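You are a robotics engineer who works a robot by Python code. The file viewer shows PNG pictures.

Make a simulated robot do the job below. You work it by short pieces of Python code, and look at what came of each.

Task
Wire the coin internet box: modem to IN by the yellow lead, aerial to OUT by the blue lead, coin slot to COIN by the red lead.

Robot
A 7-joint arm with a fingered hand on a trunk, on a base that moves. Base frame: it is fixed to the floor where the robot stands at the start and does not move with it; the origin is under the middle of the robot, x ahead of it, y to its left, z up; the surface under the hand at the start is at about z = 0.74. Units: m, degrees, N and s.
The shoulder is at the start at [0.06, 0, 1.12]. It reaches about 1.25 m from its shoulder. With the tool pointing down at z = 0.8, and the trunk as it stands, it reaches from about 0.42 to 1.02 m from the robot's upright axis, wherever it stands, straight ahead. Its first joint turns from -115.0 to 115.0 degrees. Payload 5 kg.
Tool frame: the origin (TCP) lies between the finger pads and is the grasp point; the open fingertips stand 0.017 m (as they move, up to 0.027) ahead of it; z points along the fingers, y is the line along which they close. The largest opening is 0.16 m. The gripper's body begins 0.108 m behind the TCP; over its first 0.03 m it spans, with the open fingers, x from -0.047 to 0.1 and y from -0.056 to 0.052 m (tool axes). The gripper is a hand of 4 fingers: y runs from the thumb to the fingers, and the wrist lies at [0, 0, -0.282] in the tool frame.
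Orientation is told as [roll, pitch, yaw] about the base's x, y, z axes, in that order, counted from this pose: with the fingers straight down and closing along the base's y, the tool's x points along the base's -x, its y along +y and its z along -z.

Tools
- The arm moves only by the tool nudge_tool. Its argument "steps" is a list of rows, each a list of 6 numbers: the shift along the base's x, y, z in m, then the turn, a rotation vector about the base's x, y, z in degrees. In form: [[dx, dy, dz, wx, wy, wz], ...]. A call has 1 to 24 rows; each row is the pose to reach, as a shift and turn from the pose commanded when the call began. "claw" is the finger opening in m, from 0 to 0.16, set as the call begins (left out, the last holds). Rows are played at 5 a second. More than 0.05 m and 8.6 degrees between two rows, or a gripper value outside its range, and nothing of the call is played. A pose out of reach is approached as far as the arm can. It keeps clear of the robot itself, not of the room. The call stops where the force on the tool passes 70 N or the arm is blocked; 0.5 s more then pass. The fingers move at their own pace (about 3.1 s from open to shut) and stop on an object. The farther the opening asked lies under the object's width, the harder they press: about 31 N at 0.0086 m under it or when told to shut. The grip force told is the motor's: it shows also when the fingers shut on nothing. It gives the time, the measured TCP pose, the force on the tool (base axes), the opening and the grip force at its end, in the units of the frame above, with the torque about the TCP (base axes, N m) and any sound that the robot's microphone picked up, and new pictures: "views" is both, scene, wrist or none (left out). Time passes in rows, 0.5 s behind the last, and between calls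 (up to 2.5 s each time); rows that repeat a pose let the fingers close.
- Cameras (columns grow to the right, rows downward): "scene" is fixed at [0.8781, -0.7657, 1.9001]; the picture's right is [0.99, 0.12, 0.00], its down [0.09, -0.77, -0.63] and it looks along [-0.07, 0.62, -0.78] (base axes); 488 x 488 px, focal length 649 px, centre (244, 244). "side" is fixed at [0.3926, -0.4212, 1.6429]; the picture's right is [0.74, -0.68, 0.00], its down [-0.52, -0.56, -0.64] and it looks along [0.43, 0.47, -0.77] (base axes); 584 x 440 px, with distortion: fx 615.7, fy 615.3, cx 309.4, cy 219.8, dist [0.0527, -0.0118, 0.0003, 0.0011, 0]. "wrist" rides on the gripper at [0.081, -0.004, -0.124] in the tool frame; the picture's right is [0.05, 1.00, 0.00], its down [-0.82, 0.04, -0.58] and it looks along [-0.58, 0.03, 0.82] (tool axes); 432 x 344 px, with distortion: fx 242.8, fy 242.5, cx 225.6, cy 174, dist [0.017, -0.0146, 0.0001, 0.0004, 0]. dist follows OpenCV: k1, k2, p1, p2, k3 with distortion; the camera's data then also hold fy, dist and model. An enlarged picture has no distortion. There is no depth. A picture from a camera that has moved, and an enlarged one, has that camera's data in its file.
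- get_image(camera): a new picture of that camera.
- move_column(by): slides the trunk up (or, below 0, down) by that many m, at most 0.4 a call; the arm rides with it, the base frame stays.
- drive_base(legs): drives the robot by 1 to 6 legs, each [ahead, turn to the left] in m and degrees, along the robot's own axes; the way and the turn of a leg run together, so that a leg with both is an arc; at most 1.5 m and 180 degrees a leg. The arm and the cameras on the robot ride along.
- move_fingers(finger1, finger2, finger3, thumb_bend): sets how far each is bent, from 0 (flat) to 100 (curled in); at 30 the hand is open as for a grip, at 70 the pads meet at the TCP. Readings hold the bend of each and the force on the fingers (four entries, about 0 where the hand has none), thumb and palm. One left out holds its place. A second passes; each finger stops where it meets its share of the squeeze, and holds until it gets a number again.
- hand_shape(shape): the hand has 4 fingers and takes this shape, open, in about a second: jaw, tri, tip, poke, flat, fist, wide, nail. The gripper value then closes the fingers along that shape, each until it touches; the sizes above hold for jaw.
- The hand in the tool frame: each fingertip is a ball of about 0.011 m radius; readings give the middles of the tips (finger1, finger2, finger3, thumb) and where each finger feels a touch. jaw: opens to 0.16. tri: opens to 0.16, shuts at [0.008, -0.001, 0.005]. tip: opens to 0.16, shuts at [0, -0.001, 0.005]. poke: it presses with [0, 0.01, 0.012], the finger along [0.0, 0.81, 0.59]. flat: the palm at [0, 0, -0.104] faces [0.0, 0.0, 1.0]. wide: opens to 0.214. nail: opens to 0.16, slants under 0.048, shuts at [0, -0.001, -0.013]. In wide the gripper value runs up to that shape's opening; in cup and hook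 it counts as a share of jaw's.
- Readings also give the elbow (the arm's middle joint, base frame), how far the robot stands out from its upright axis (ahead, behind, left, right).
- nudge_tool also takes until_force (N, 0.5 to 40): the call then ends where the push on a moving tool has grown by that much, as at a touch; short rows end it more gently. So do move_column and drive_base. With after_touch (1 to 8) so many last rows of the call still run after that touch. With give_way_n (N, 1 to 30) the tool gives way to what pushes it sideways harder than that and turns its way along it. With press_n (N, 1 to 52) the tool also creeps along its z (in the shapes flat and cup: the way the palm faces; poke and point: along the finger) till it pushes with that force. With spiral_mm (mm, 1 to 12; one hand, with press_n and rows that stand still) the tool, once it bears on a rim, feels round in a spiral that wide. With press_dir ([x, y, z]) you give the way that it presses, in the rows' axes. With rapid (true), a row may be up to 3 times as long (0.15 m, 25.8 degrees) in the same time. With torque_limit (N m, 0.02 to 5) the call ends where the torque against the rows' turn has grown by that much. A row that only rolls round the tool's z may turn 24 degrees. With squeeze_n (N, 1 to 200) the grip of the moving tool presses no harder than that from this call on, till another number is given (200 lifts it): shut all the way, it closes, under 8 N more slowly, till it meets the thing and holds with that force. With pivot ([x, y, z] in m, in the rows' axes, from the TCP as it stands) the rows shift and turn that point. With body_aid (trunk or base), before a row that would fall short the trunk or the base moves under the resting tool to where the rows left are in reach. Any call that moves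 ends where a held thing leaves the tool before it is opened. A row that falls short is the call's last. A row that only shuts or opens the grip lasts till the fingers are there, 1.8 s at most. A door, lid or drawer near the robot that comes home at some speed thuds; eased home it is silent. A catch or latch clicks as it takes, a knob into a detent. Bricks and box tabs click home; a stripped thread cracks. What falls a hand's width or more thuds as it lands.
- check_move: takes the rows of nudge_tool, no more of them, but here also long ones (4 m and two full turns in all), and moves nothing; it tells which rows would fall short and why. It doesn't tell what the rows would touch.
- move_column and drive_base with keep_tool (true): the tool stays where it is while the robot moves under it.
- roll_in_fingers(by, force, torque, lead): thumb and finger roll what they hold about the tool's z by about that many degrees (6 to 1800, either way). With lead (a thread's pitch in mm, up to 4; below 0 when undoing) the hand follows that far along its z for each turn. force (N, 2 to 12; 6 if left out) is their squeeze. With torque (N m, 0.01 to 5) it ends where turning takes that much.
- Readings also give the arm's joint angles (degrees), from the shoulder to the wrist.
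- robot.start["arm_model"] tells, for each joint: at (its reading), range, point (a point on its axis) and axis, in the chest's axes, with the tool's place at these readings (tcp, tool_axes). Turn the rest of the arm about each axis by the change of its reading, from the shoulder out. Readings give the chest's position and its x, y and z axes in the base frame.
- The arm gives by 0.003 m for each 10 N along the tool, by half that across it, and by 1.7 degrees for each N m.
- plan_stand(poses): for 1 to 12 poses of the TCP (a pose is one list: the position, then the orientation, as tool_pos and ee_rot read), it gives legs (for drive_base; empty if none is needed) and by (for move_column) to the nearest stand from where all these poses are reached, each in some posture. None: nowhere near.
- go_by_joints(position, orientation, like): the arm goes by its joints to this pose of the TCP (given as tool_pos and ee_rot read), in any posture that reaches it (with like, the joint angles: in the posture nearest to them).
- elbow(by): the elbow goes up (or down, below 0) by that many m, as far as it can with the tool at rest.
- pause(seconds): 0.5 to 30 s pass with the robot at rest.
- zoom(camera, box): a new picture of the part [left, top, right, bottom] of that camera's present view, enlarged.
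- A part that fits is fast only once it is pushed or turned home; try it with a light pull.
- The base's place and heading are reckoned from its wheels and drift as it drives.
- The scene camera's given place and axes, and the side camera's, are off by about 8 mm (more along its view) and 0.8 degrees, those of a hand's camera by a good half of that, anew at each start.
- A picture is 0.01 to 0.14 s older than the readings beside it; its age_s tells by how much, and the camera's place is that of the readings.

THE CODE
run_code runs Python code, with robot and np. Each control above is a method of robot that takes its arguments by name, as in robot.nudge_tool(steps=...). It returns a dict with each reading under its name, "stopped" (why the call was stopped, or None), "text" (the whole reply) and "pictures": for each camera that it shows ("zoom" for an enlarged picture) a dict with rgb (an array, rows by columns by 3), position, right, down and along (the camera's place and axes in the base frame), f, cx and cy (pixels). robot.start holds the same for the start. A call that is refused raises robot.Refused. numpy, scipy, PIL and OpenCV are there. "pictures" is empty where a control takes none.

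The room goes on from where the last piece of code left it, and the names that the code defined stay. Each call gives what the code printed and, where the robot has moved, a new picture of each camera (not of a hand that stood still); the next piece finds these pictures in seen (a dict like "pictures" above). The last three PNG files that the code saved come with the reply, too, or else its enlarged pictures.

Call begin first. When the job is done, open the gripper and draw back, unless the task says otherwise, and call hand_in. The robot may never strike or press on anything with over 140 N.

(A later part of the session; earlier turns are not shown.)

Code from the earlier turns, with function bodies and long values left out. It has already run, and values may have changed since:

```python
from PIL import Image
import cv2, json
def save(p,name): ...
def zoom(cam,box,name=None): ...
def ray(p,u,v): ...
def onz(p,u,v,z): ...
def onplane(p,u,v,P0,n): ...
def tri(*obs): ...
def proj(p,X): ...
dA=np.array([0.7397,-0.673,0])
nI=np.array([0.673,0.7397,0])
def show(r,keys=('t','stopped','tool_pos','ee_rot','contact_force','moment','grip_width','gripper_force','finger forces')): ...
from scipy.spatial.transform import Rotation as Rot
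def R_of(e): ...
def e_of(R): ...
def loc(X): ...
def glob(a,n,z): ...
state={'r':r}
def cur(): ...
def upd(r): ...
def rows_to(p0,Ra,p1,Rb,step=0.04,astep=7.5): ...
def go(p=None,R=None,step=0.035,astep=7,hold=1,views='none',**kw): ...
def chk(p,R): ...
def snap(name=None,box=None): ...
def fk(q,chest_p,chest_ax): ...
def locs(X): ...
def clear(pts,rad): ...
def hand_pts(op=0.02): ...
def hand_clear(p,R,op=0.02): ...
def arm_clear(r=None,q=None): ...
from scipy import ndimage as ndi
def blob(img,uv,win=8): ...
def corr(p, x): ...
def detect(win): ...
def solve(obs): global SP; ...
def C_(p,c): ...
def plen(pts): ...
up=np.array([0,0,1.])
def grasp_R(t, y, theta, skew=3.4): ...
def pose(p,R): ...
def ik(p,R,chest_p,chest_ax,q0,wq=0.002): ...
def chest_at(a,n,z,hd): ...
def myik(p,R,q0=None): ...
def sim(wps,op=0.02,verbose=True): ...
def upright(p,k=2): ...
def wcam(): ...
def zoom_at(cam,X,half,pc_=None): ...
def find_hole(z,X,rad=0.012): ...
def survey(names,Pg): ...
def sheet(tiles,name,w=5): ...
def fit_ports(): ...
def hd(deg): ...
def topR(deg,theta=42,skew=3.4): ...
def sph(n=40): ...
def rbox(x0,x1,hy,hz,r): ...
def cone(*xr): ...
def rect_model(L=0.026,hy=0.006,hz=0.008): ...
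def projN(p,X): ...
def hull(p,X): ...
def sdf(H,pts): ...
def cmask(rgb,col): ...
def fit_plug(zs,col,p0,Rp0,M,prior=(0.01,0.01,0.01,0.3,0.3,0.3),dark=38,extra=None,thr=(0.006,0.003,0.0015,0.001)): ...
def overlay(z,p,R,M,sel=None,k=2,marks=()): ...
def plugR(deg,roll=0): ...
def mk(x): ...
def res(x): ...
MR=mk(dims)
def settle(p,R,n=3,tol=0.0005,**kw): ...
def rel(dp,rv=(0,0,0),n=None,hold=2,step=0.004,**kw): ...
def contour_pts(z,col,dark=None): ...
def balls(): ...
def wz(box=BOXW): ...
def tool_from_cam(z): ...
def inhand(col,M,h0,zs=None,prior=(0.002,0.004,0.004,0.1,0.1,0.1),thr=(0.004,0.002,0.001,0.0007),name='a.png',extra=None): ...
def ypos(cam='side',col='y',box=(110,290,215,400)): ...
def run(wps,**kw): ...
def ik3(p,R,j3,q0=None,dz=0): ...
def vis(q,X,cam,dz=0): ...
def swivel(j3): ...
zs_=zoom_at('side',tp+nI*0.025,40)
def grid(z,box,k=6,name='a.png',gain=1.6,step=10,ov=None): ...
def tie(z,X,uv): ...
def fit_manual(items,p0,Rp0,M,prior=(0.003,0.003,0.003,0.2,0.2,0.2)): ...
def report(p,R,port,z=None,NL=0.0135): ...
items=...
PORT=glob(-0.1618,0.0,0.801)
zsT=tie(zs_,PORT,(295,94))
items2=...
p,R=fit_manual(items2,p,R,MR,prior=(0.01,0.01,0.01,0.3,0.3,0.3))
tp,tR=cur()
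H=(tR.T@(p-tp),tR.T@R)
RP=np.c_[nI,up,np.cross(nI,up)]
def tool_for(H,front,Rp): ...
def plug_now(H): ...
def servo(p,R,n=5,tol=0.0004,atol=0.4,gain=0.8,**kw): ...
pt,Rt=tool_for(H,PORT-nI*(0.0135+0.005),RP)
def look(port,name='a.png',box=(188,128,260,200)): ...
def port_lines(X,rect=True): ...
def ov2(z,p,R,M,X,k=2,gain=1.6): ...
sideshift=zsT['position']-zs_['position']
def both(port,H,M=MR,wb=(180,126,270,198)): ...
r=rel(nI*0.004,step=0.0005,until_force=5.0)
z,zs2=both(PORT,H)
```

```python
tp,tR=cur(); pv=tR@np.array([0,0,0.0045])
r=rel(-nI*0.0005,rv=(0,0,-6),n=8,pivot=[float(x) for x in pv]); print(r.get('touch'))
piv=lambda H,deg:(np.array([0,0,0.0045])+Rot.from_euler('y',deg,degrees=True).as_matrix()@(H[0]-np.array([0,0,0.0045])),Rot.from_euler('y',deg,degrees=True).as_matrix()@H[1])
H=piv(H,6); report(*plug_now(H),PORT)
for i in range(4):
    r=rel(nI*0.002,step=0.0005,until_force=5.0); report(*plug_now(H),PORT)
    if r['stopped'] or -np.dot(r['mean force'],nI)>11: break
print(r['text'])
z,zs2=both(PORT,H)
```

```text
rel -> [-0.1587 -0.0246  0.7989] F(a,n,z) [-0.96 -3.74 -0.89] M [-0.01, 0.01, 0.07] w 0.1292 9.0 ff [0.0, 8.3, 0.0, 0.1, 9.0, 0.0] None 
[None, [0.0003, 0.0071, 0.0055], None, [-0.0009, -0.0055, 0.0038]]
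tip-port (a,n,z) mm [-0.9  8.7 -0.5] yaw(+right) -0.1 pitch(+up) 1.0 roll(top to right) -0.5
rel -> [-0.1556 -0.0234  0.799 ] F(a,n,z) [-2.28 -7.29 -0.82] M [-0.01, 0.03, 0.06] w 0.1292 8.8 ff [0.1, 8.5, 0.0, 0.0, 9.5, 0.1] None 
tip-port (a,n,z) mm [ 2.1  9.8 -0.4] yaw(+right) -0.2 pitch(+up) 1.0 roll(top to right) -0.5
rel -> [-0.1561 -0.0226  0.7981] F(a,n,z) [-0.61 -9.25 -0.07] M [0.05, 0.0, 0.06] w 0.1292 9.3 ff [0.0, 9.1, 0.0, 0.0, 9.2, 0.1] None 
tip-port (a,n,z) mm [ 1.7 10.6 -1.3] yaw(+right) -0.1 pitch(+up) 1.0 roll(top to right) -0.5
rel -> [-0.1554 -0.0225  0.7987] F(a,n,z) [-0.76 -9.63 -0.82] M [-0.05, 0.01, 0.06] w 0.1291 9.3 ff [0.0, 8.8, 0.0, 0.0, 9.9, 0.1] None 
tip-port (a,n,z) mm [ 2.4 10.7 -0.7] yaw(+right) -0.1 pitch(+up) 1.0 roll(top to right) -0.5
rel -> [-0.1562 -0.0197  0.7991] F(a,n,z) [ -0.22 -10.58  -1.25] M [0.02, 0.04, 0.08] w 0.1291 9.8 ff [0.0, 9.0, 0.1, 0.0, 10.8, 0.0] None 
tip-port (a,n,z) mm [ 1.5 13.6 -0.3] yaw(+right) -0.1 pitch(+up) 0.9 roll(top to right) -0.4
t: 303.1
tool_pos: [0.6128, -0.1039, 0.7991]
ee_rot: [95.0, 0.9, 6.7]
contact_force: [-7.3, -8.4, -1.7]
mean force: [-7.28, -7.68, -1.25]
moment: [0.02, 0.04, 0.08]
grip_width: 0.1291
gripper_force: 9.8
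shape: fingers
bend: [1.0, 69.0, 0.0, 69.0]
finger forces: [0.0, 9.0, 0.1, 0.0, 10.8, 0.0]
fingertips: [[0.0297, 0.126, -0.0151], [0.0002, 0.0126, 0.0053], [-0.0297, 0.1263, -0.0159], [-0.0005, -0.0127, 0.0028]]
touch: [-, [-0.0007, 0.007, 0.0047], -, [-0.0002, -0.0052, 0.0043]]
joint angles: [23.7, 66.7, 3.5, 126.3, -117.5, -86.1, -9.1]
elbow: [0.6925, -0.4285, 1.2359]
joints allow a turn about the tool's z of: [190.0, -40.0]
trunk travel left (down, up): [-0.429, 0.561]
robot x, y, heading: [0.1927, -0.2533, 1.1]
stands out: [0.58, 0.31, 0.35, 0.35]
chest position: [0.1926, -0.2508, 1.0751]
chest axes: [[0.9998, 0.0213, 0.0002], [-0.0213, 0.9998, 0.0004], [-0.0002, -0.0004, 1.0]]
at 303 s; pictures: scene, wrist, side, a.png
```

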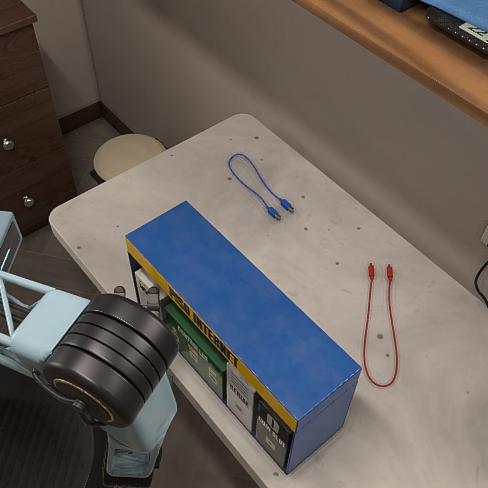

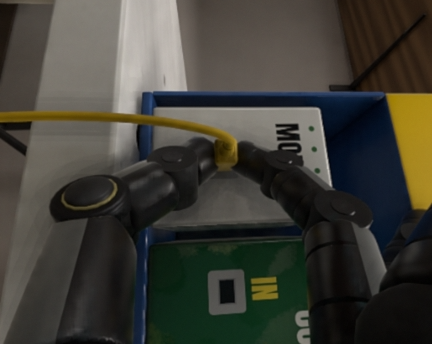

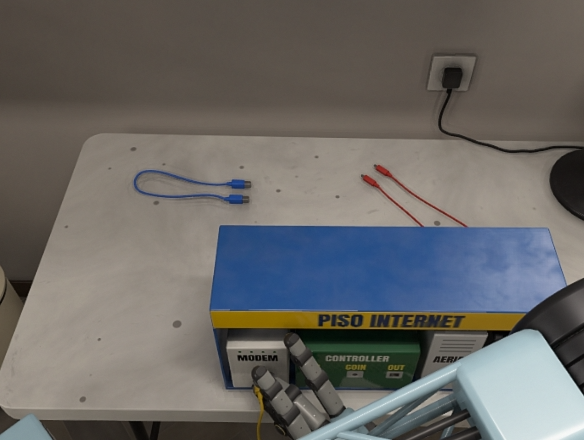

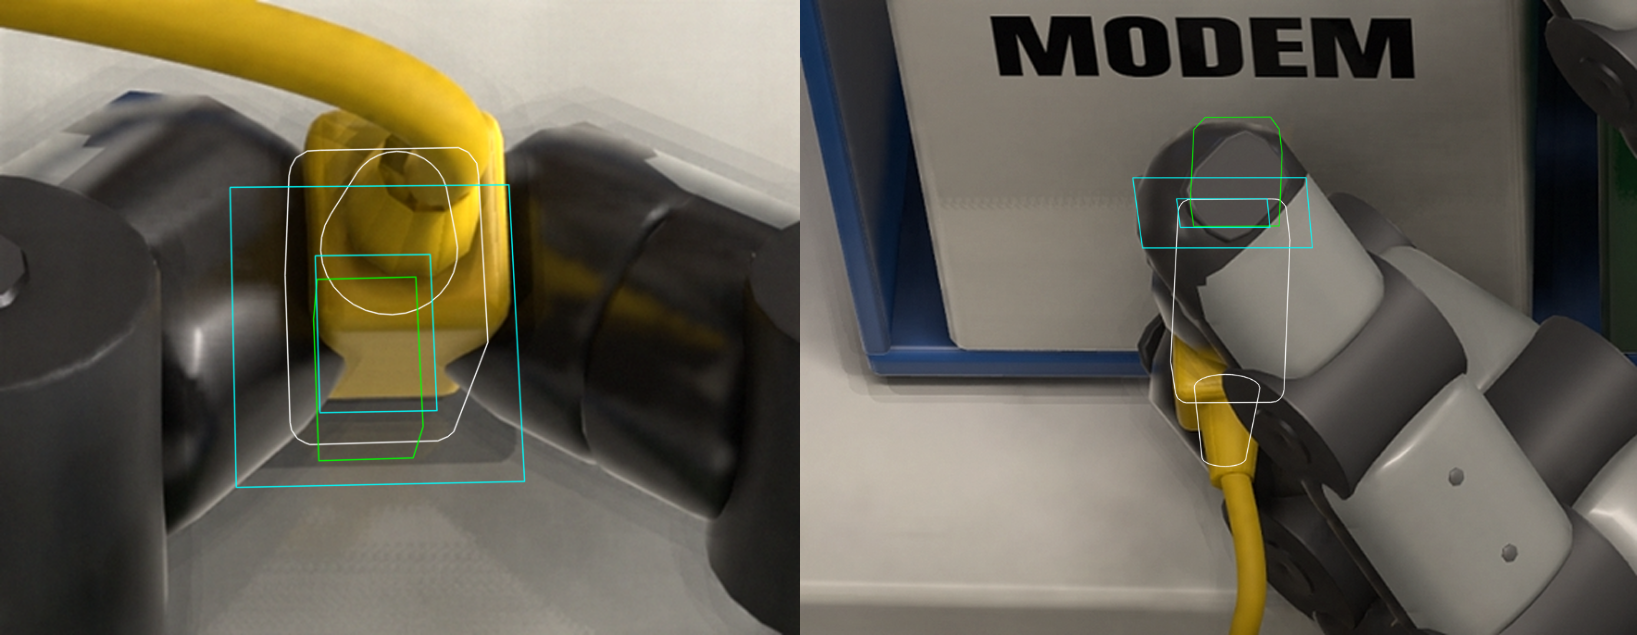

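```python
r=rel(-nI*0.002,step=0.0007)
r=rel([0,0,0],n=1,hold=8,claw=0.022); print(r['fingertips'],r.get('touch'))
r=rel(dA*0.05-nI*0.02,step=0.004)
zs2=zoom_at('side',PORT-nI*0.012,30); zs2['position']=zs2['position']+sideshift
Image.fromarray(ov2(zs2,PORT,RP,MR,PORT,k=2,gain=1.2)).save('a.png')
z=zoom_at('wrist',PORT-nI*0.012,45); Image.fromarray(ov2(z,PORT,RP,MR,PORT,k=2)).save('b.png')
```

```text
rel -> [-0.1562 -0.0199  0.7993] F(a,n,z) [ 0.37 -8.22 -2.41] M [-0.01, 0.03, 0.02] w 0.1292 8.9 ff [0.0, 8.2, 0.1, 0.1, 10.6, 0.0] None 
rel -> [-0.156  -0.0196  0.8006] F(a,n,z) [ 0.02 -5.78  5.63] M [-0.44, 0.26, -0.18] w 0.0217 0.0 ff [0.1, 0.1, 0.0, 0.2, 8.7, 0.0] None 
[[0.0301, 0.1248, -0.0149], [0.0007, 0.0226, 0.0062], [-0.0299, 0.1251, -0.0155], [0.0, -0.0247, 0.0049]] [None, None, None, [-0.0079, -0.0588, -0.0323]]
rel -> [-0.108  -0.0378  0.7978] F(a,n,z) [ 0.06  0.3  -0.16] M [0.05, 0.0, 0.04] w 0.0222 0.0 ff [0.0, 0.0, 0.1, 0.1, 0.0, 0.1] None
at 311 s; pictures: scene, wrist, side, a.png, b.png
```

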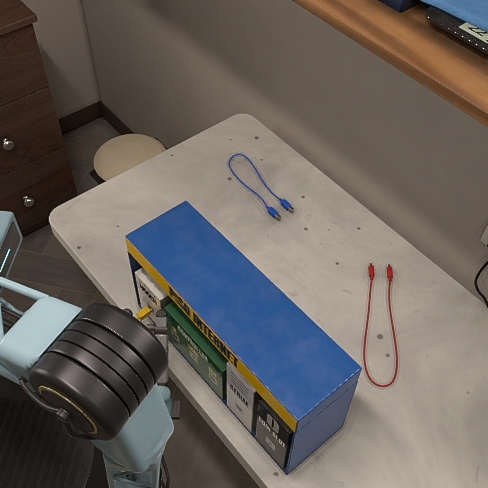

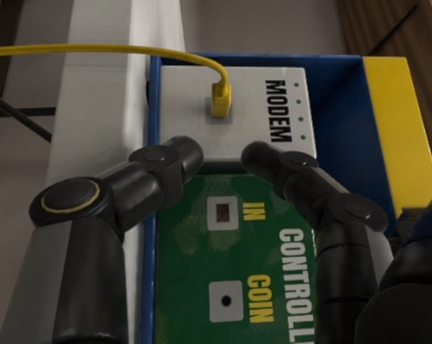

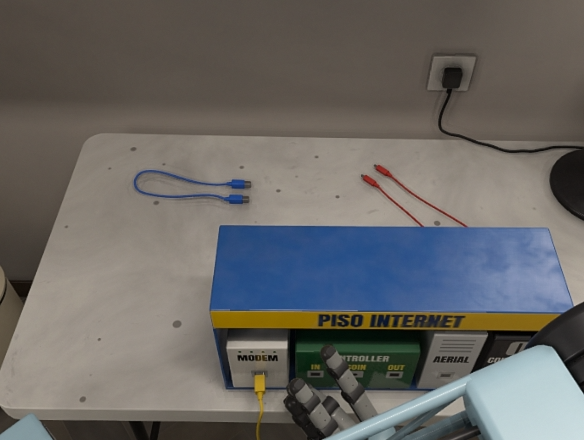

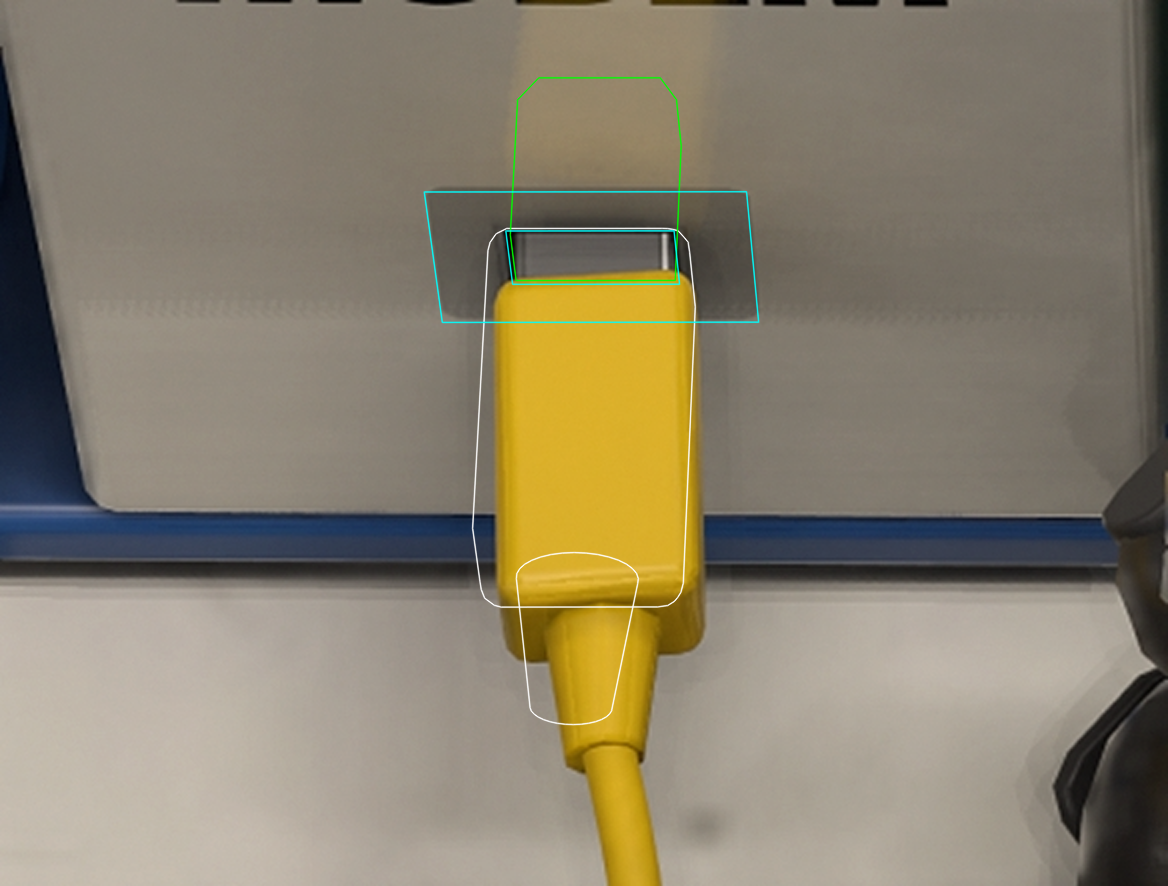

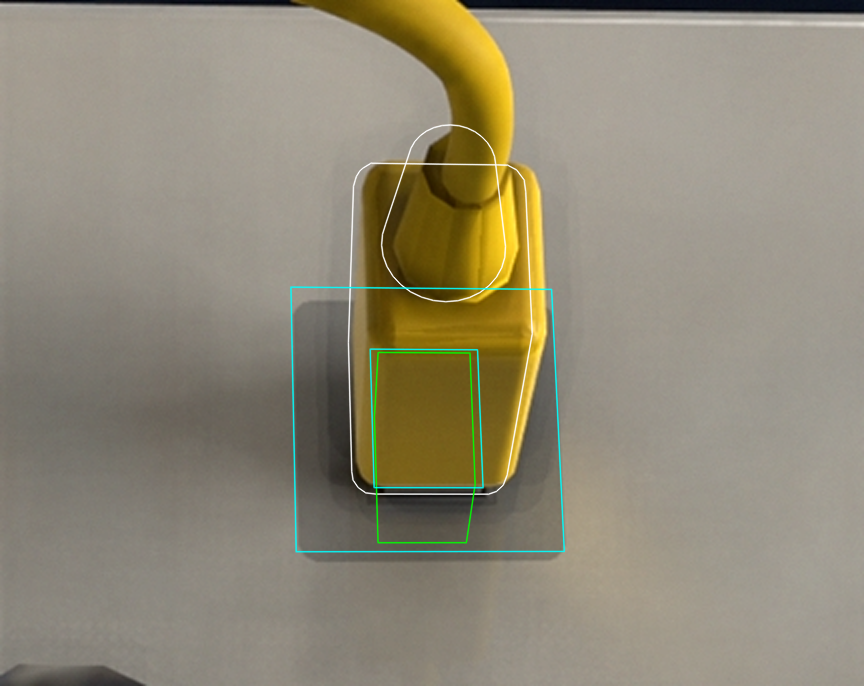

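```python
Rpush=grasp_R(nI,up,45,5.0)
PCT=np.array([0,0.0003,0.0045])
pin=glob(-0.1602,-0.004-0.0255-0.0085,0.8012)
pt=pin-Rpush@PCT
r=go(pt+dA*0.03,Rpush,step=0.005,astep=2,claw=0.02)
servo(pt,Rpush,n=3)
z=wz([165,105,285,200]); save(z,'a.png')
r=rel([0,0,0],n=1,hold=8,claw=0.0,squeeze_n=20); print(r['fingertips'],r.get('touch'),r['bend'])
for i in range(2): r=upd(robot.move_fingers(finger1=0,finger3=0))
z=wz([165,105,285,200]); save(z,'b.png'); print(r['bend'],r.get('touch'))
```

```text
servo 2 [-0.1 -0.3 -0.1] [-0.1 -0.  -0. ] [0.5, 0.4, -0.4]
rel -> [-0.1575 -0.0412  0.8002] F(a,n,z) [-0.54  0.37  0.01] M [-0.07, 0.0, -0.01] w 0.0024 19.8 ff [0.1, 14.3, 0.0, 0.0, 16.6, 0.0] None 
[[0.0301, 0.0952, 0.0048], [-0.0003, 0.0101, 0.0067], [-0.0299, 0.0956, 0.0037], [-0.0001, -0.0135, 0.0039]] [None, [-0.0017, 0.0036, 0.0054], None, [-0.0028, -0.0049, 0.0059]] [26.0, 70.0, 26.0, 69.0]
[1.0, 70.0, 1.0, 69.0] [None, [-0.0023, 0.0029, 0.0048], None, [-0.0019, -0.0047, 0.0053]]
at 320 s; pictures: scene, wrist, side, a.png, b.png
```

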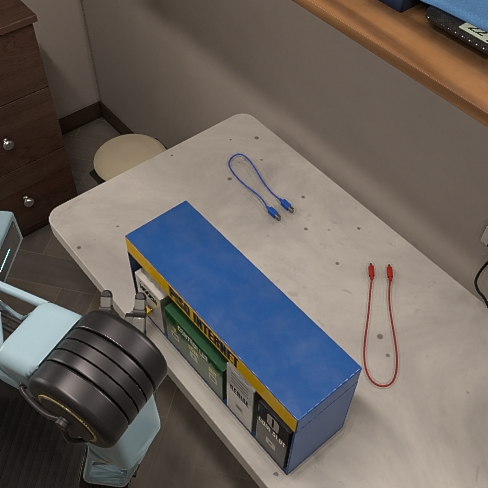

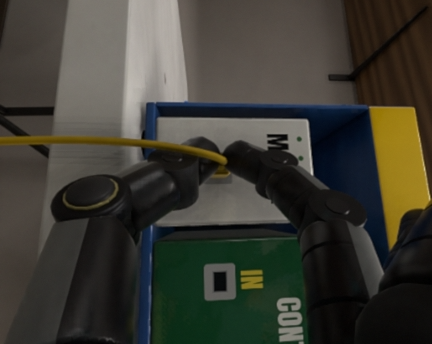

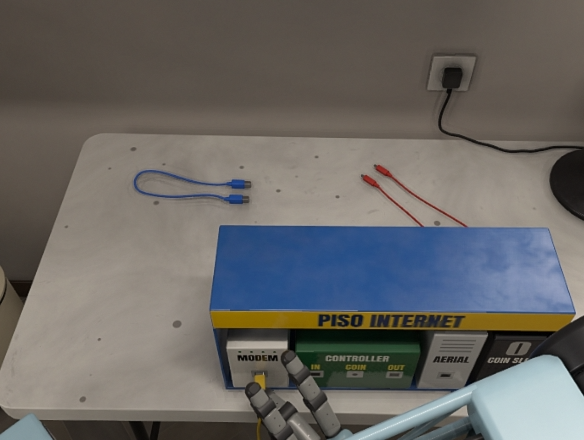

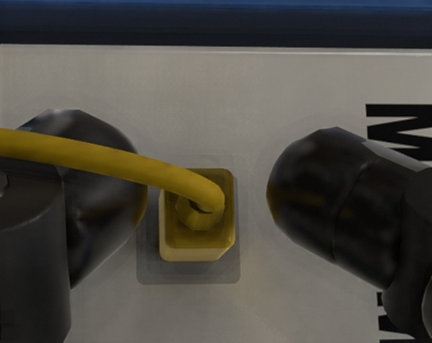

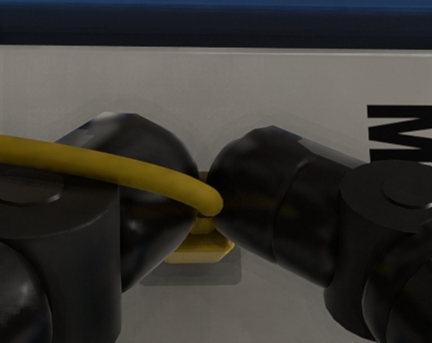

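```python
def push(maxF=22,step=0.0015,n=10,d=None):
    d=nI if d is None else d; log=[]
    for i in range(n):
        F0=-np.dot(state['r'].get('mean force',state['r']['contact_force']),d)
        r=rel(d*step,n=3,hold=3,until_force=float(np.clip(maxF+2-F0,3,40))); F=-np.dot(r.get('mean force',r['contact_force']),d); log.append((loc(r['tool_pos'])[1],F))
        extra=[l for l in r['text'].split('\n') if any(w in l.lower() for w in('sound','click','heard','thud'))]
        if extra: print('  >>',extra)
        if F>maxF or r['stopped']: break
    return log
log=push()
zs2=zoom_at('side',PORT-nI*0.012,30); zs2['position']=zs2['position']+sideshift
Image.fromarray(ov2(zs2,PORT,RP,MR,PORT,k=2,gain=1.2)).save('a.png'); z=wz([165,105,285,200]); save(z,'b.png')
```

```text
rel -> [-0.1572 -0.0411  0.8   ] F(a,n,z) [-1.74 -2.11  0.27] M [-0.04, 0.04, 0.02] w 0.1292 15.9 ff [0.1, 15.3, 0.0, 0.0, 17.1, 0.0] None 
rel -> [-0.1575 -0.041   0.8001] F(a,n,z) [-2.24 -6.54  0.25] M [-0.05, 0.01, 0.01] w 0.1292 17.4 ff [0.0, 15.6, 0.0, 0.0, 19.8, 0.1] None 
rel -> [-0.1575 -0.0407  0.8   ] F(a,n,z) [ -2.62 -10.88   0.21] M [-0.06, 0.04, 0.04] w 0.1291 18.9 ff [0.1, 16.9, 0.0, 0.1, 21.1, 0.1] None 
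rel -> [-0.1575 -0.0404  0.8005] F(a,n,z) [ -2.2  -14.15   0.02] M [-0.07, 0.04, 0.06] w 0.1287 21.4 ff [0.0, 17.5, 0.0, 0.0, 24.7, 0.0] None 
rel -> [-0.158  -0.0395  0.8013] F(a,n,z) [ -1.74 -17.45  -0.16] M [-0.07, 0.09, 0.04] w 0.1292 21.2 ff [0.0, 18.2, 0.0, 0.1, 23.4, 0.0] None 
rel -> [-0.1588 -0.0378  0.8018] F(a,n,z) [ -4.52 -15.16   0.15] M [-0.07, 0.07, 0.07] w 0.1297 20.2 ff [0.0, 17.2, 0.1, 0.0, 23.2, 0.1] None 
rel -> [-0.1589 -0.0352  0.8   ] F(a,n,z) [ -3.76 -15.53  -0.12] M [-0.07, 0.07, 0.03] w 0.1297 20.5 ff [0.1, 17.7, 0.0, 0.0, 22.5, 0.0] None 
rel -> [-0.1591 -0.0344  0.8008] F(a,n,z) [ -5.43 -15.01   0.09] M [-0.14, 0.03, 0.06] w 0.1297 20.4 ff [0.0, 17.6, 0.0, 0.0, 23.1, 0.1] None 
rel -> [-0.1593 -0.0343  0.8004] F(a,n,z) [ -4.49 -16.24  -0.02] M [-0.08, 0.05, 0.05] w 0.1297 20.8 ff [0.1, 18.1, 0.1, 0.0, 22.9, 0.0] None 
rel -> [-0.1591 -0.0298  0.8015] F(a,n,z) [ -5.83 -17.56   0.26] M [-0.11, 0.07, 0.06] w 0.1297 20.9 ff [0.0, 19.0, 0.0, 0.1, 22.9, 0.1] None
at 335 s; pictures: scene, wrist, side, a.png, b.png
```

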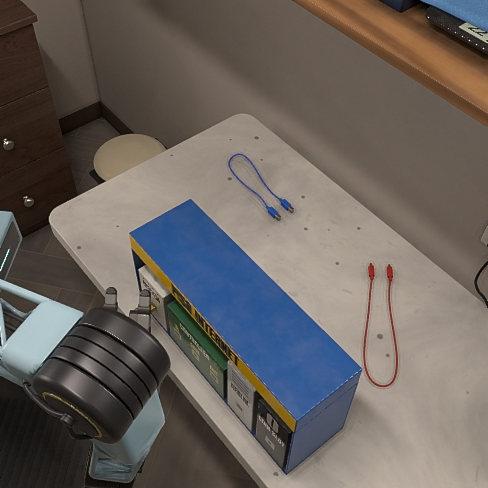

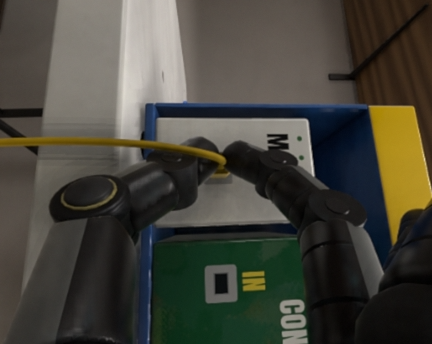

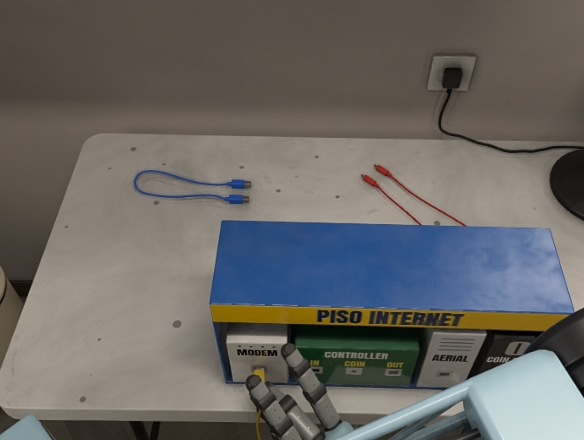

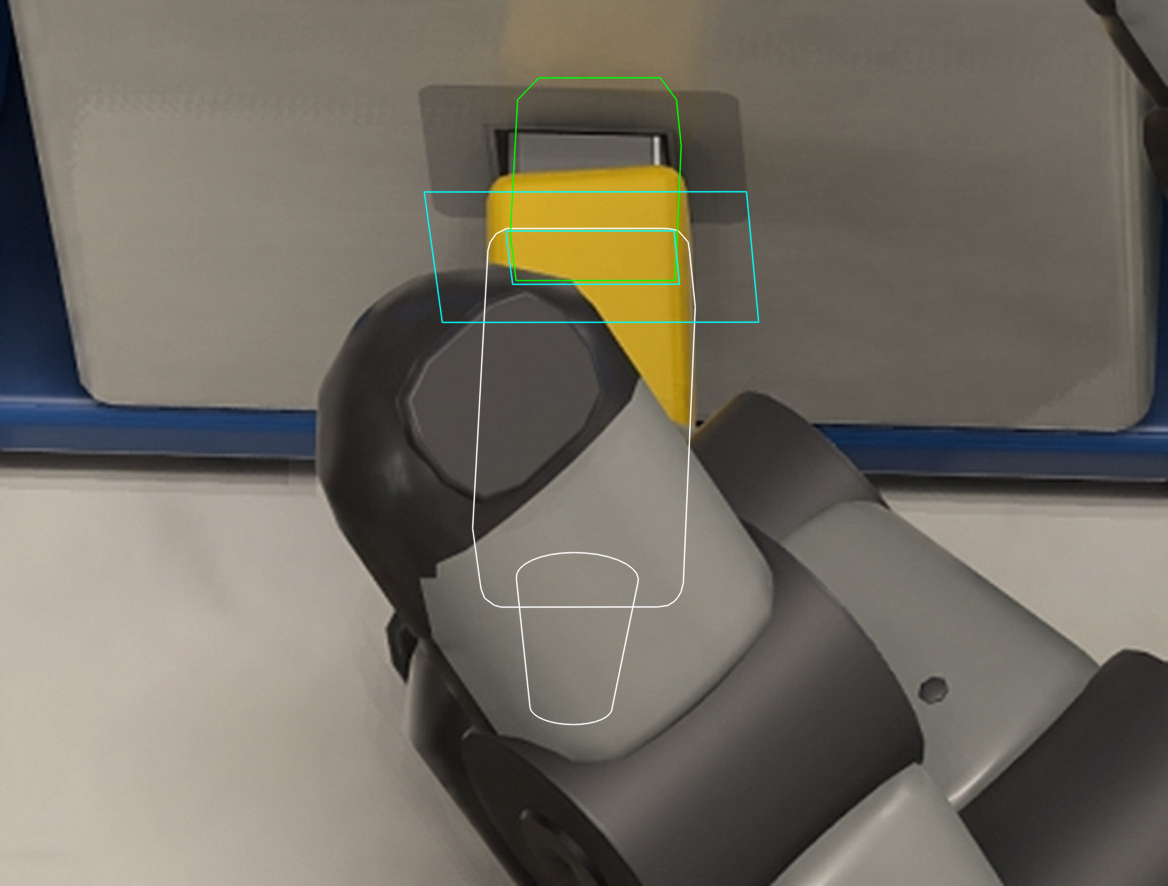

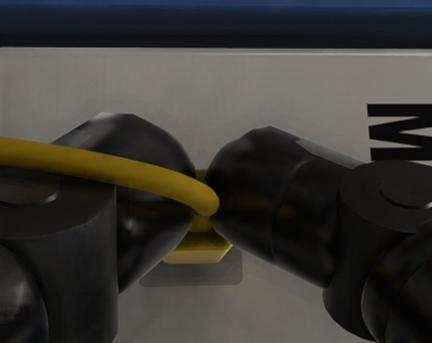

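```python
def F3(): r=state['r']; f=r.get('mean force',r['contact_force']); return np.array([np.dot(f,v) for v in(dA,nI,up)])
def null(target=(0,0,0),k=(0.0002,0.00022,0.0002),n=6,tol=0.7):
    for i in range(n):
        e=F3()-np.array(target)
        if np.abs(e).max()<tol: break
        d=np.clip(e*np.array(k),-0.002,0.002); rel(dA*d[0]+nI*d[1]+up*d[2],n=2,hold=4)
def sidepic(X=None,half=24):
    z=zoom_at('side',(PORT if X is None else X)-nI*0.008,half); return np.clip(np.asarray(z['rgb'])*1.3,0,255).astype(np.uint8)
PORT=glob(-0.1622,0.0092,0.801)
null(n=7); ims=[sidepic()]
null(target=(2.5,0,0),n=5); ims.append(sidepic())
sheet(ims,'a.png',2)
```

```text
rel -> [-0.1593 -0.0301  0.8015] F(a,n,z) [-4.01 -9.4   0.07] M [-0.02, 0.05, 0.03] w 0.1297 18.7 ff [0.0, 17.2, 0.0, 0.1, 19.7, 0.0] None 
rel -> [-0.1601 -0.0331  0.8015] F(a,n,z) [-1.45 -5.64 -0.22] M [-0.06, 0.02, 0.01] w 0.1297 18.0 ff [0.0, 16.5, 0.0, 0.0, 18.8, 0.0] None 
rel -> [-0.1602 -0.0335  0.8018] F(a,n,z) [-1.12 -1.    0.15] M [-0.03, 0.06, -0.02] w 0.1298 16.5 ff [0.0, 15.7, 0.1, 0.1, 17.5, 0.1] None 
rel -> [-0.1602 -0.0334  0.8016] F(a,n,z) [-0.84 -0.83  0.1 ] M [-0.04, 0.01, -0.01] w 0.1298 16.3 ff [0.0, 15.7, 0.0, 0.0, 17.1, 0.0] None 
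rel -> [-0.1603 -0.0335  0.8015] F(a,n,z) [-0.89 -0.73 -0.16] M [-0.07, -0.01, 0.01] w 0.1298 16.8 ff [0.0, 15.7, 0.0, 0.0, 17.2, 0.0] None 
rel -> [-0.1603 -0.0335  0.8015] F(a,n,z) [-0.77 -0.59  0.06] M [-0.01, 0.01, 0.01] w 0.1298 16.7 ff [0.1, 15.8, 0.0, 0.1, 17.2, 0.0] None 
rel -> [-0.1624 -0.0313  0.8005] F(a,n,z) [ 0.55  0.34 -0.48] M [-0.03, 0.02, -0.01] w 0.1297 16.4 ff [0.0, 15.6, 0.0, 0.1, 16.7, 0.1] None 
rel -> [-0.1625 -0.0314  0.8005] F(a,n,z) [ 0.83  0.24 -0.18] M [-0.05, 0.04, -0.02] w 0.1297 16.0 ff [0.0, 15.7, 0.0, 0.0, 16.8, 0.0] None 
rel -> [-0.1625 -0.0313  0.8005] F(a,n,z) [ 0.28  0.01 -0.08] M [-0.01, 0.02, -0.05] w 0.1297 16.2 ff [0.0, 15.8, 0.0, 0.1, 16.9, 0.0] None 
rel -> [-0.1639 -0.0324  0.8013] F(a,n,z) [ 0.56 -0.01 -0.4 ] M [-0.06, 0.05, -0.02] w 0.1298 16.4 ff [0.1, 15.4, 0.0, 0.0, 17.7, 0.1] None 
rel -> [-0.1643 -0.0322  0.8011] F(a,n,z) [ 0.55 -1.5  -0.12] M [-0.04, 0.04, -0.03] w 0.1297 16.6 ff [0.1, 16.2, 0.1, 0.0, 17.5, 0.0] None 
rel -> [-0.1641 -0.0323  0.8009] F(a,n,z) [ 0.49 -1.18 -0.28] M [0.0, 0.03, -0.03] w 0.1297 16.5 ff [0.0, 16.1, 0.1, 0.0, 17.0, 0.0] None
at 352 s; pictures: scene, wrist, side, a.png
```

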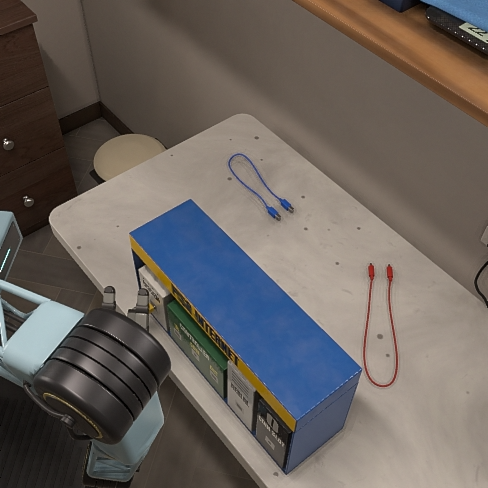

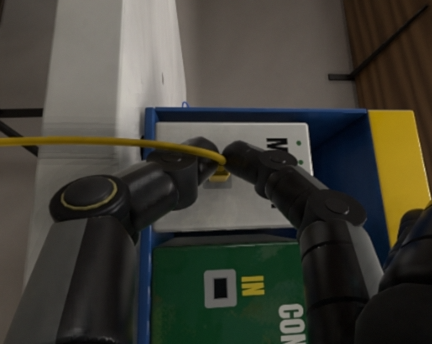

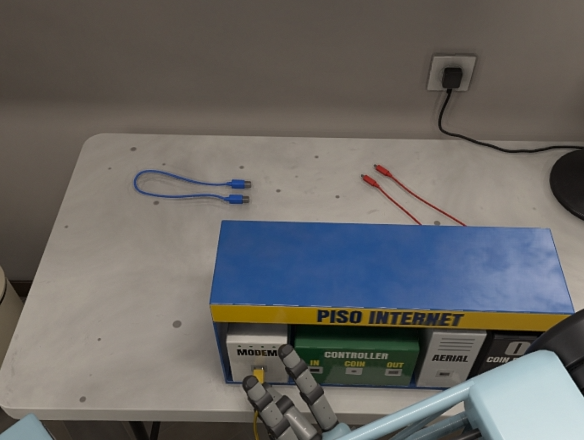

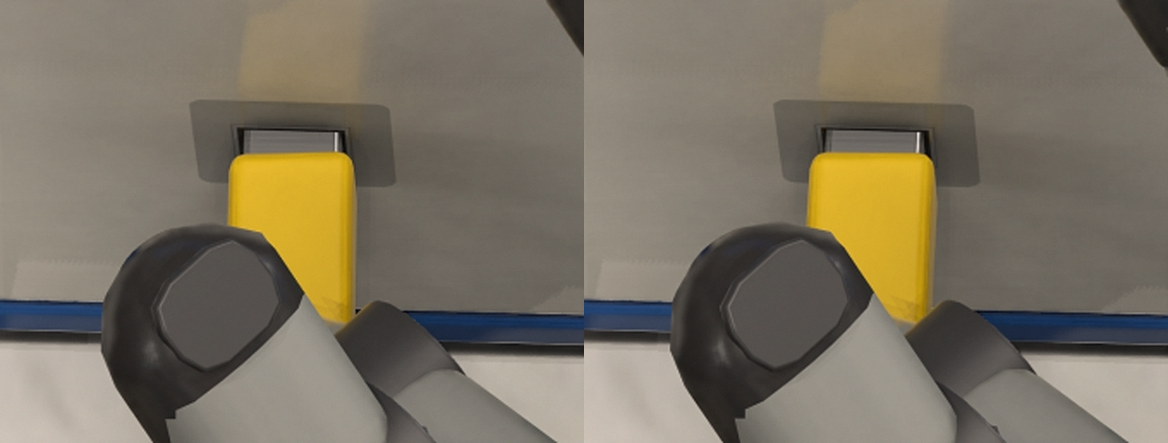

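```python
def gap(X,col='y',half=24,show=None):
    z=zoom_at('side',X-nI*0.008,half); rgb=np.asarray(z['rgb']); m=cmask(rgb,col); m=ndi.binary_opening(m,np.ones((5,5)))
    f=rgb.astype(float); 
    if col=='y': m&=(f[...,0]>110)&(f[...,2]<70)
    u,v=projN(z,X[None])[0]; lab,n=ndi.label(m); sz=ndi.sum(m,lab,range(1,n+1)); m=lab==(1+np.argmax(sz))
    yy,xx=np.nonzero(m); top=yy.min(); uc=int(xx[yy<top+25].mean()); cols=np.arange(uc-35,uc+36)
    e=np.array([np.nonzero(m[:,c])[0].min() for c in cols]); k=np.polyfit(cols-uc,e,1)
    g=ndi.gaussian_filter(f.mean(2),1); pe=[]
    for c in cols:
        seg=g[max(0,int(k[1])-85):int(k[1])-20,c]; d=np.abs(np.diff(seg)); j=np.nonzero(d>max(2.0,0.25*d[:40].max()))[0]
        pe.append(max(0,int(k[1])-85)+(j[0] if len(j) else np.nan))
    pe=np.array(pe); ok=np.abs(pe-np.nanmedian(pe))<4; k2=np.polyfit((cols-uc)[ok],pe[ok],1)
    if show is not None: show.append(np.clip(rgb*1.3,0,255).astype(np.uint8))
    mmpx=np.linalg.norm(X-z['position'])/z['f']*1000
    print('   plate top->body px',round(k[1]-k2[1],1),'mm/px',round(mmpx,3),'edge angle vs plate',round(np.degrees(k[0]-k2[0]),1)); return k[1]-k2[1]
ims=[]
rel(-dA*0.0015,n=2,hold=3); gap(PORT,show=ims)
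null(target=(0.3,-11,0),n=5,tol=1.0); gap(PORT,show=ims)
for d in (-dA*0.0015,dA*0.003,-dA*0.0015,up*0.0015,-up*0.003,up*0.0015):
    rel(d,n=3,hold=3); gap(PORT)
gap(PORT,show=ims); sheet(ims,'a.png',3)
```

```text
rel -> [-0.1646 -0.0327  0.8   ] F(a,n,z) [ 1.23  1.85 -0.39] M [-0.01, 0.02, -0.06] w 0.1298 16.4 ff [0.0, 15.2, 0.0, 0.0, 17.1, 0.1] None 
   plate top->body px 53.1 mm/px 0.125 edge angle vs plate 0.5
rel -> [-0.1646 -0.0323  0.7997] F(a,n,z) [ 0.4  -3.44  0.17] M [-0.04, 0.05, -0.02] w 0.1297 17.3 ff [0.0, 16.6, 0.0, 0.0, 18.2, 0.0] None 
rel -> [-0.1631 -0.0325  0.8006] F(a,n,z) [-0.39 -6.03 -0.16] M [-0.04, 0.04, 0.01] w 0.1297 18.2 ff [0.1, 17.1, 0.0, 0.0, 18.9, 0.0] None 
rel -> [-0.1656 -0.032   0.8007] F(a,n,z) [-0.11 -8.93 -0.2 ] M [-0.05, 0.02, 0.0] w 0.1297 19.3 ff [0.0, 17.4, 0.0, 0.0, 19.7, 0.1] None 
rel -> [-0.1634 -0.0307  0.7999] F(a,n,z) [ 0.03 -8.96  0.09] M [-0.04, 0.04, -0.04] w 0.1297 18.9 ff [0.0, 17.2, 0.1, 0.0, 20.3, 0.1] None 
rel -> [-0.1634 -0.0307  0.7999] F(a,n,z) [-0.13 -9.1  -0.08] M [-0.07, 0.05, 0.0] w 0.1297 18.2 ff [0.0, 17.1, 0.0, 0.0, 20.2, 0.0] None 
   plate top->body px 41.4 mm/px 0.125 edge angle vs plate 1.0
rel -> [-0.1639 -0.0303  0.8003] F(a,n,z) [ 0.73 -7.07  0.02] M [-0.03, 0.04, 0.0] w 0.1297 17.6 ff [0.0, 17.0, 0.0, 0.0, 19.1, 0.1] None 
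   plate top->body px 40.4 mm/px 0.125 edge angle vs plate 1.9
rel -> [-0.1623 -0.0299  0.8003] F(a,n,z) [-0.88 -8.16 -0.21] M [-0.05, 0.01, 0.02] w 0.1297 18.6 ff [0.0, 16.9, 0.0, 0.0, 20.2, 0.0] None 
   plate top->body px 35.7 mm/px 0.125 edge angle vs plate -1.2
rel -> [-0.1647 -0.0295  0.8015] F(a,n,z) [ 0.   -6.85  0.31] M [-0.01, 0.02, 0.03] w 0.1297 18.1 ff [0.1, 17.1, 0.0, 0.1, 18.8, 0.0] None 
   plate top->body px 35.9 mm/px 0.125 edge angle vs plate 1.5
rel -> [-0.1631 -0.031   0.8017] F(a,n,z) [-0.43 -8.09 -0.54] M [-0.06, 0.08, 0.03] w 0.1297 18.3 ff [0.0, 16.5, 0.0, 0.1, 20.6, 0.0] None 
   plate top->body px 33.5 mm/px 0.125 edge angle vs plate 1.2
rel -> [-0.1648 -0.0292  0.7997] F(a,n,z) [-0.18 -7.62  0.16] M [-0.01, 0.01, 0.0] w 0.1297 17.0 ff [0.0, 17.7, 0.0, 0.1, 17.9, 0.0] None 
   plate top->body px 35.4 mm/px 0.125 edge angle vs plate 0.5
rel -> [-0.1637 -0.0297  0.8001] F(a,n,z) [-0.22 -6.21  0.15] M [-0.01, 0.03, -0.03] w 0.1297 17.3 ff [0.0, 17.0, 0.1, 0.0, 18.5, 0.0] None 
   plate top->body px 32.8 mm/px 0.125 edge angle vs plate 1.1
   plate top->body px 32.9 mm/px 0.125 edge angle vs plate 1.0
at 368 s; pictures: scene, wrist, side, a.png
```

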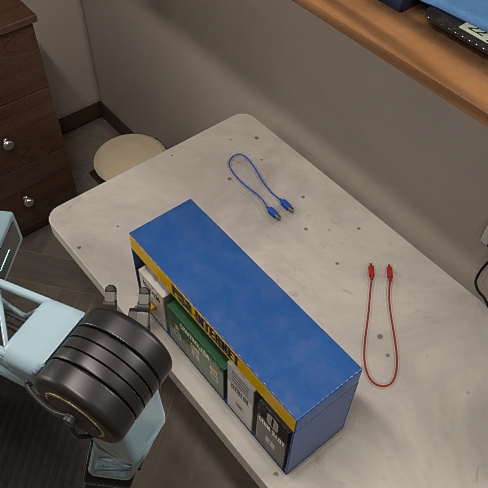

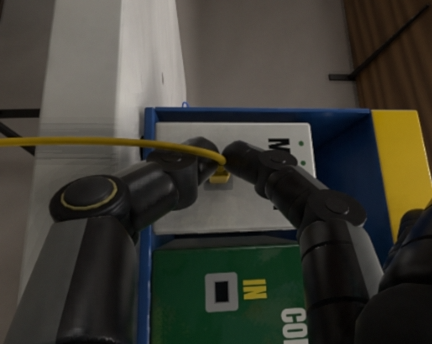

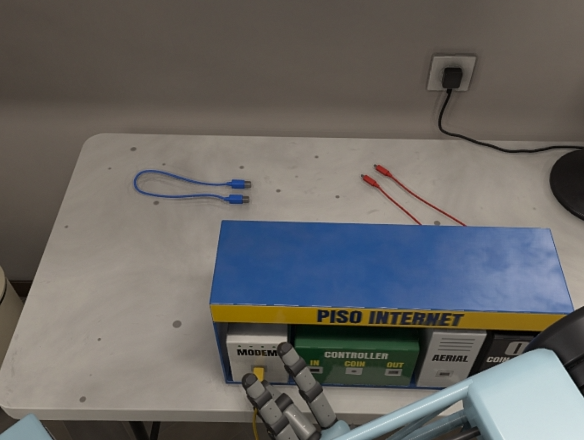

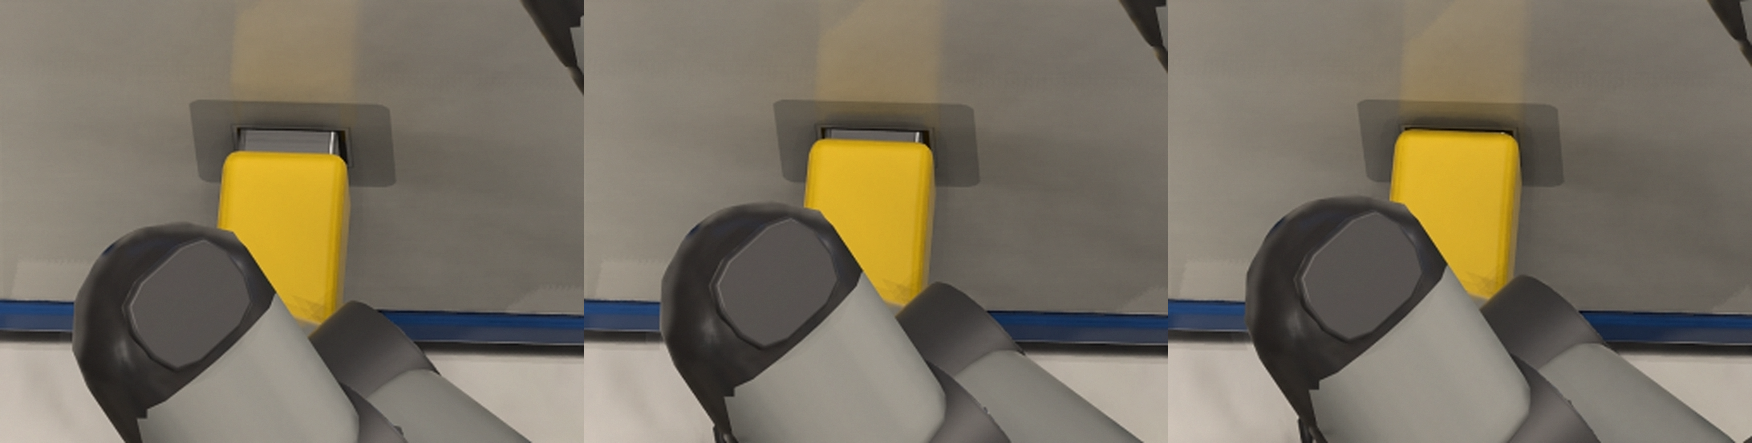

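```python
ims=[]
for k in range(2):
    null(target=(0,-12,0),n=4,tol=1.0); gap(PORT,show=ims)
    for d in (dA*0.0012,-dA*0.0024,dA*0.0012,up*0.001,-up*0.002,up*0.001):
        rel(d,n=3,hold=2)
    gap(PORT,show=ims)
sheet(ims,'a.png',2)
```

```text
rel -> [-0.1641 -0.0292  0.8007] F(a,n,z) [-0.4  -7.81 -0.24] M [-0.09, 0.04, 0.01] w 0.1297 18.0 ff [0.1, 16.6, 0.0, 0.0, 19.7, 0.1] None 
rel -> [-0.164  -0.0285  0.8004] F(a,n,z) [ -0.22 -10.03   0.14] M [-0.05, 0.02, -0.01] w 0.1297 18.5 ff [0.0, 17.3, 0.0, 0.0, 20.1, 0.0] None 
rel -> [-0.164  -0.0285  0.8004] F(a,n,z) [  0.12 -10.13  -0.27] M [-0.05, 0.02, 0.03] w 0.1297 18.9 ff [0.0, 17.4, 0.0, 0.1, 20.1, 0.0] None 
rel -> [-0.1648 -0.0277  0.8002] F(a,n,z) [ -0.1  -11.91   0.15] M [-0.05, 0.03, 0.05] w 0.1297 18.7 ff [0.1, 17.5, 0.1, 0.1, 20.5, 0.0] None 
   plate top->body px 27.5 mm/px 0.125 edge angle vs plate 1.6
rel -> [-0.1643 -0.0276  0.8001] F(a,n,z) [ -0.47 -13.3    0.01] M [-0.07, 0.02, -0.01] w 0.1296 19.4 ff [0.0, 17.8, 0.1, 0.1, 20.4, 0.0] None 
rel -> [-0.1652 -0.0275  0.7999] F(a,n,z) [  2.22 -11.71  -0.04] M [-0.02, 0.05, 0.02] w 0.1293 18.8 ff [0.0, 17.7, 0.0, 0.0, 19.9, 0.1] None 
rel -> [-0.1648 -0.0275  0.8004] F(a,n,z) [  0.36 -11.8    0.27] M [-0.06, 0.04, 0.01] w 0.1294 19.7 ff [0.0, 17.1, 0.0, 0.0, 21.6, 0.0] None 
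rel -> [-0.1642 -0.0282  0.802 ] F(a,n,z) [  1.03 -10.18   0.13] M [-0.07, 0.06, 0.03] w 0.1295 19.0 ff [0.0, 16.3, 0.0, 0.1, 21.6, 0.0] None 
rel -> [-0.1639 -0.0281  0.8001] F(a,n,z) [ 1.18 -9.34  0.82] M [-0.02, 0.06, 0.05] w 0.1294 17.8 ff [0.0, 17.6, 0.0, 0.1, 18.5, 0.0] None 
rel -> [-0.1636 -0.028   0.8006] F(a,n,z) [  0.53 -11.96   0.16] M [-0.07, 0.05, 0.0] w 0.1294 19.3 ff [0.0, 17.0, 0.0, 0.0, 21.1, 0.0] None 
   plate top->body px 26.5 mm/px 0.125 edge angle vs plate 0.9
   plate top->body px 26.4 mm/px 0.125 edge angle vs plate 0.6
rel -> [-0.1632 -0.028   0.8006] F(a,n,z) [ -0.94 -10.84   0.14] M [-0.04, 0.01, 0.02] w 0.1294 19.2 ff [0.0, 17.3, 0.0, 0.0, 20.1, 0.1] None 
rel -> [-0.1645 -0.028   0.8003] F(a,n,z) [ 2.64 -9.5   0.11] M [-0.03, 0.01, 0.0] w 0.1293 17.6 ff [0.0, 17.2, 0.0, 0.1, 19.3, 0.1] None 
rel -> [-0.1641 -0.028   0.8005] F(a,n,z) [  0.55 -12.09  -0.06] M [-0.05, 0.04, 0.01] w 0.1294 18.2 ff [0.1, 17.2, 0.0, 0.0, 20.6, 0.0] None 
rel -> [-0.1641 -0.0276  0.8013] F(a,n,z) [ -0.29 -12.23  -0.5 ] M [-0.1, 0.05, -0.02] w 0.1294 19.1 ff [0.1, 16.5, 0.1, 0.0, 22.5, 0.0] None 
rel -> [-0.1641 -0.0276  0.8009] F(a,n,z) [ -0.09 -12.22  -0.51] M [-0.02, 0.05, 0.01] w 0.1294 19.2 ff [0.0, 17.0, 0.0, 0.0, 20.9, 0.0] None 
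rel -> [-0.1642 -0.0281  0.8012] F(a,n,z) [ 1.05 -9.95  0.06] M [-0.05, 0.05, 0.0] w 0.1293 18.1 ff [0.0, 17.0, 0.0, 0.0, 19.8, 0.0] None 
   plate top->body px 26.3 mm/px 0.125 edge angle vs plate 0.3
at 386 s; pictures: scene, wrist, side, a.png
```

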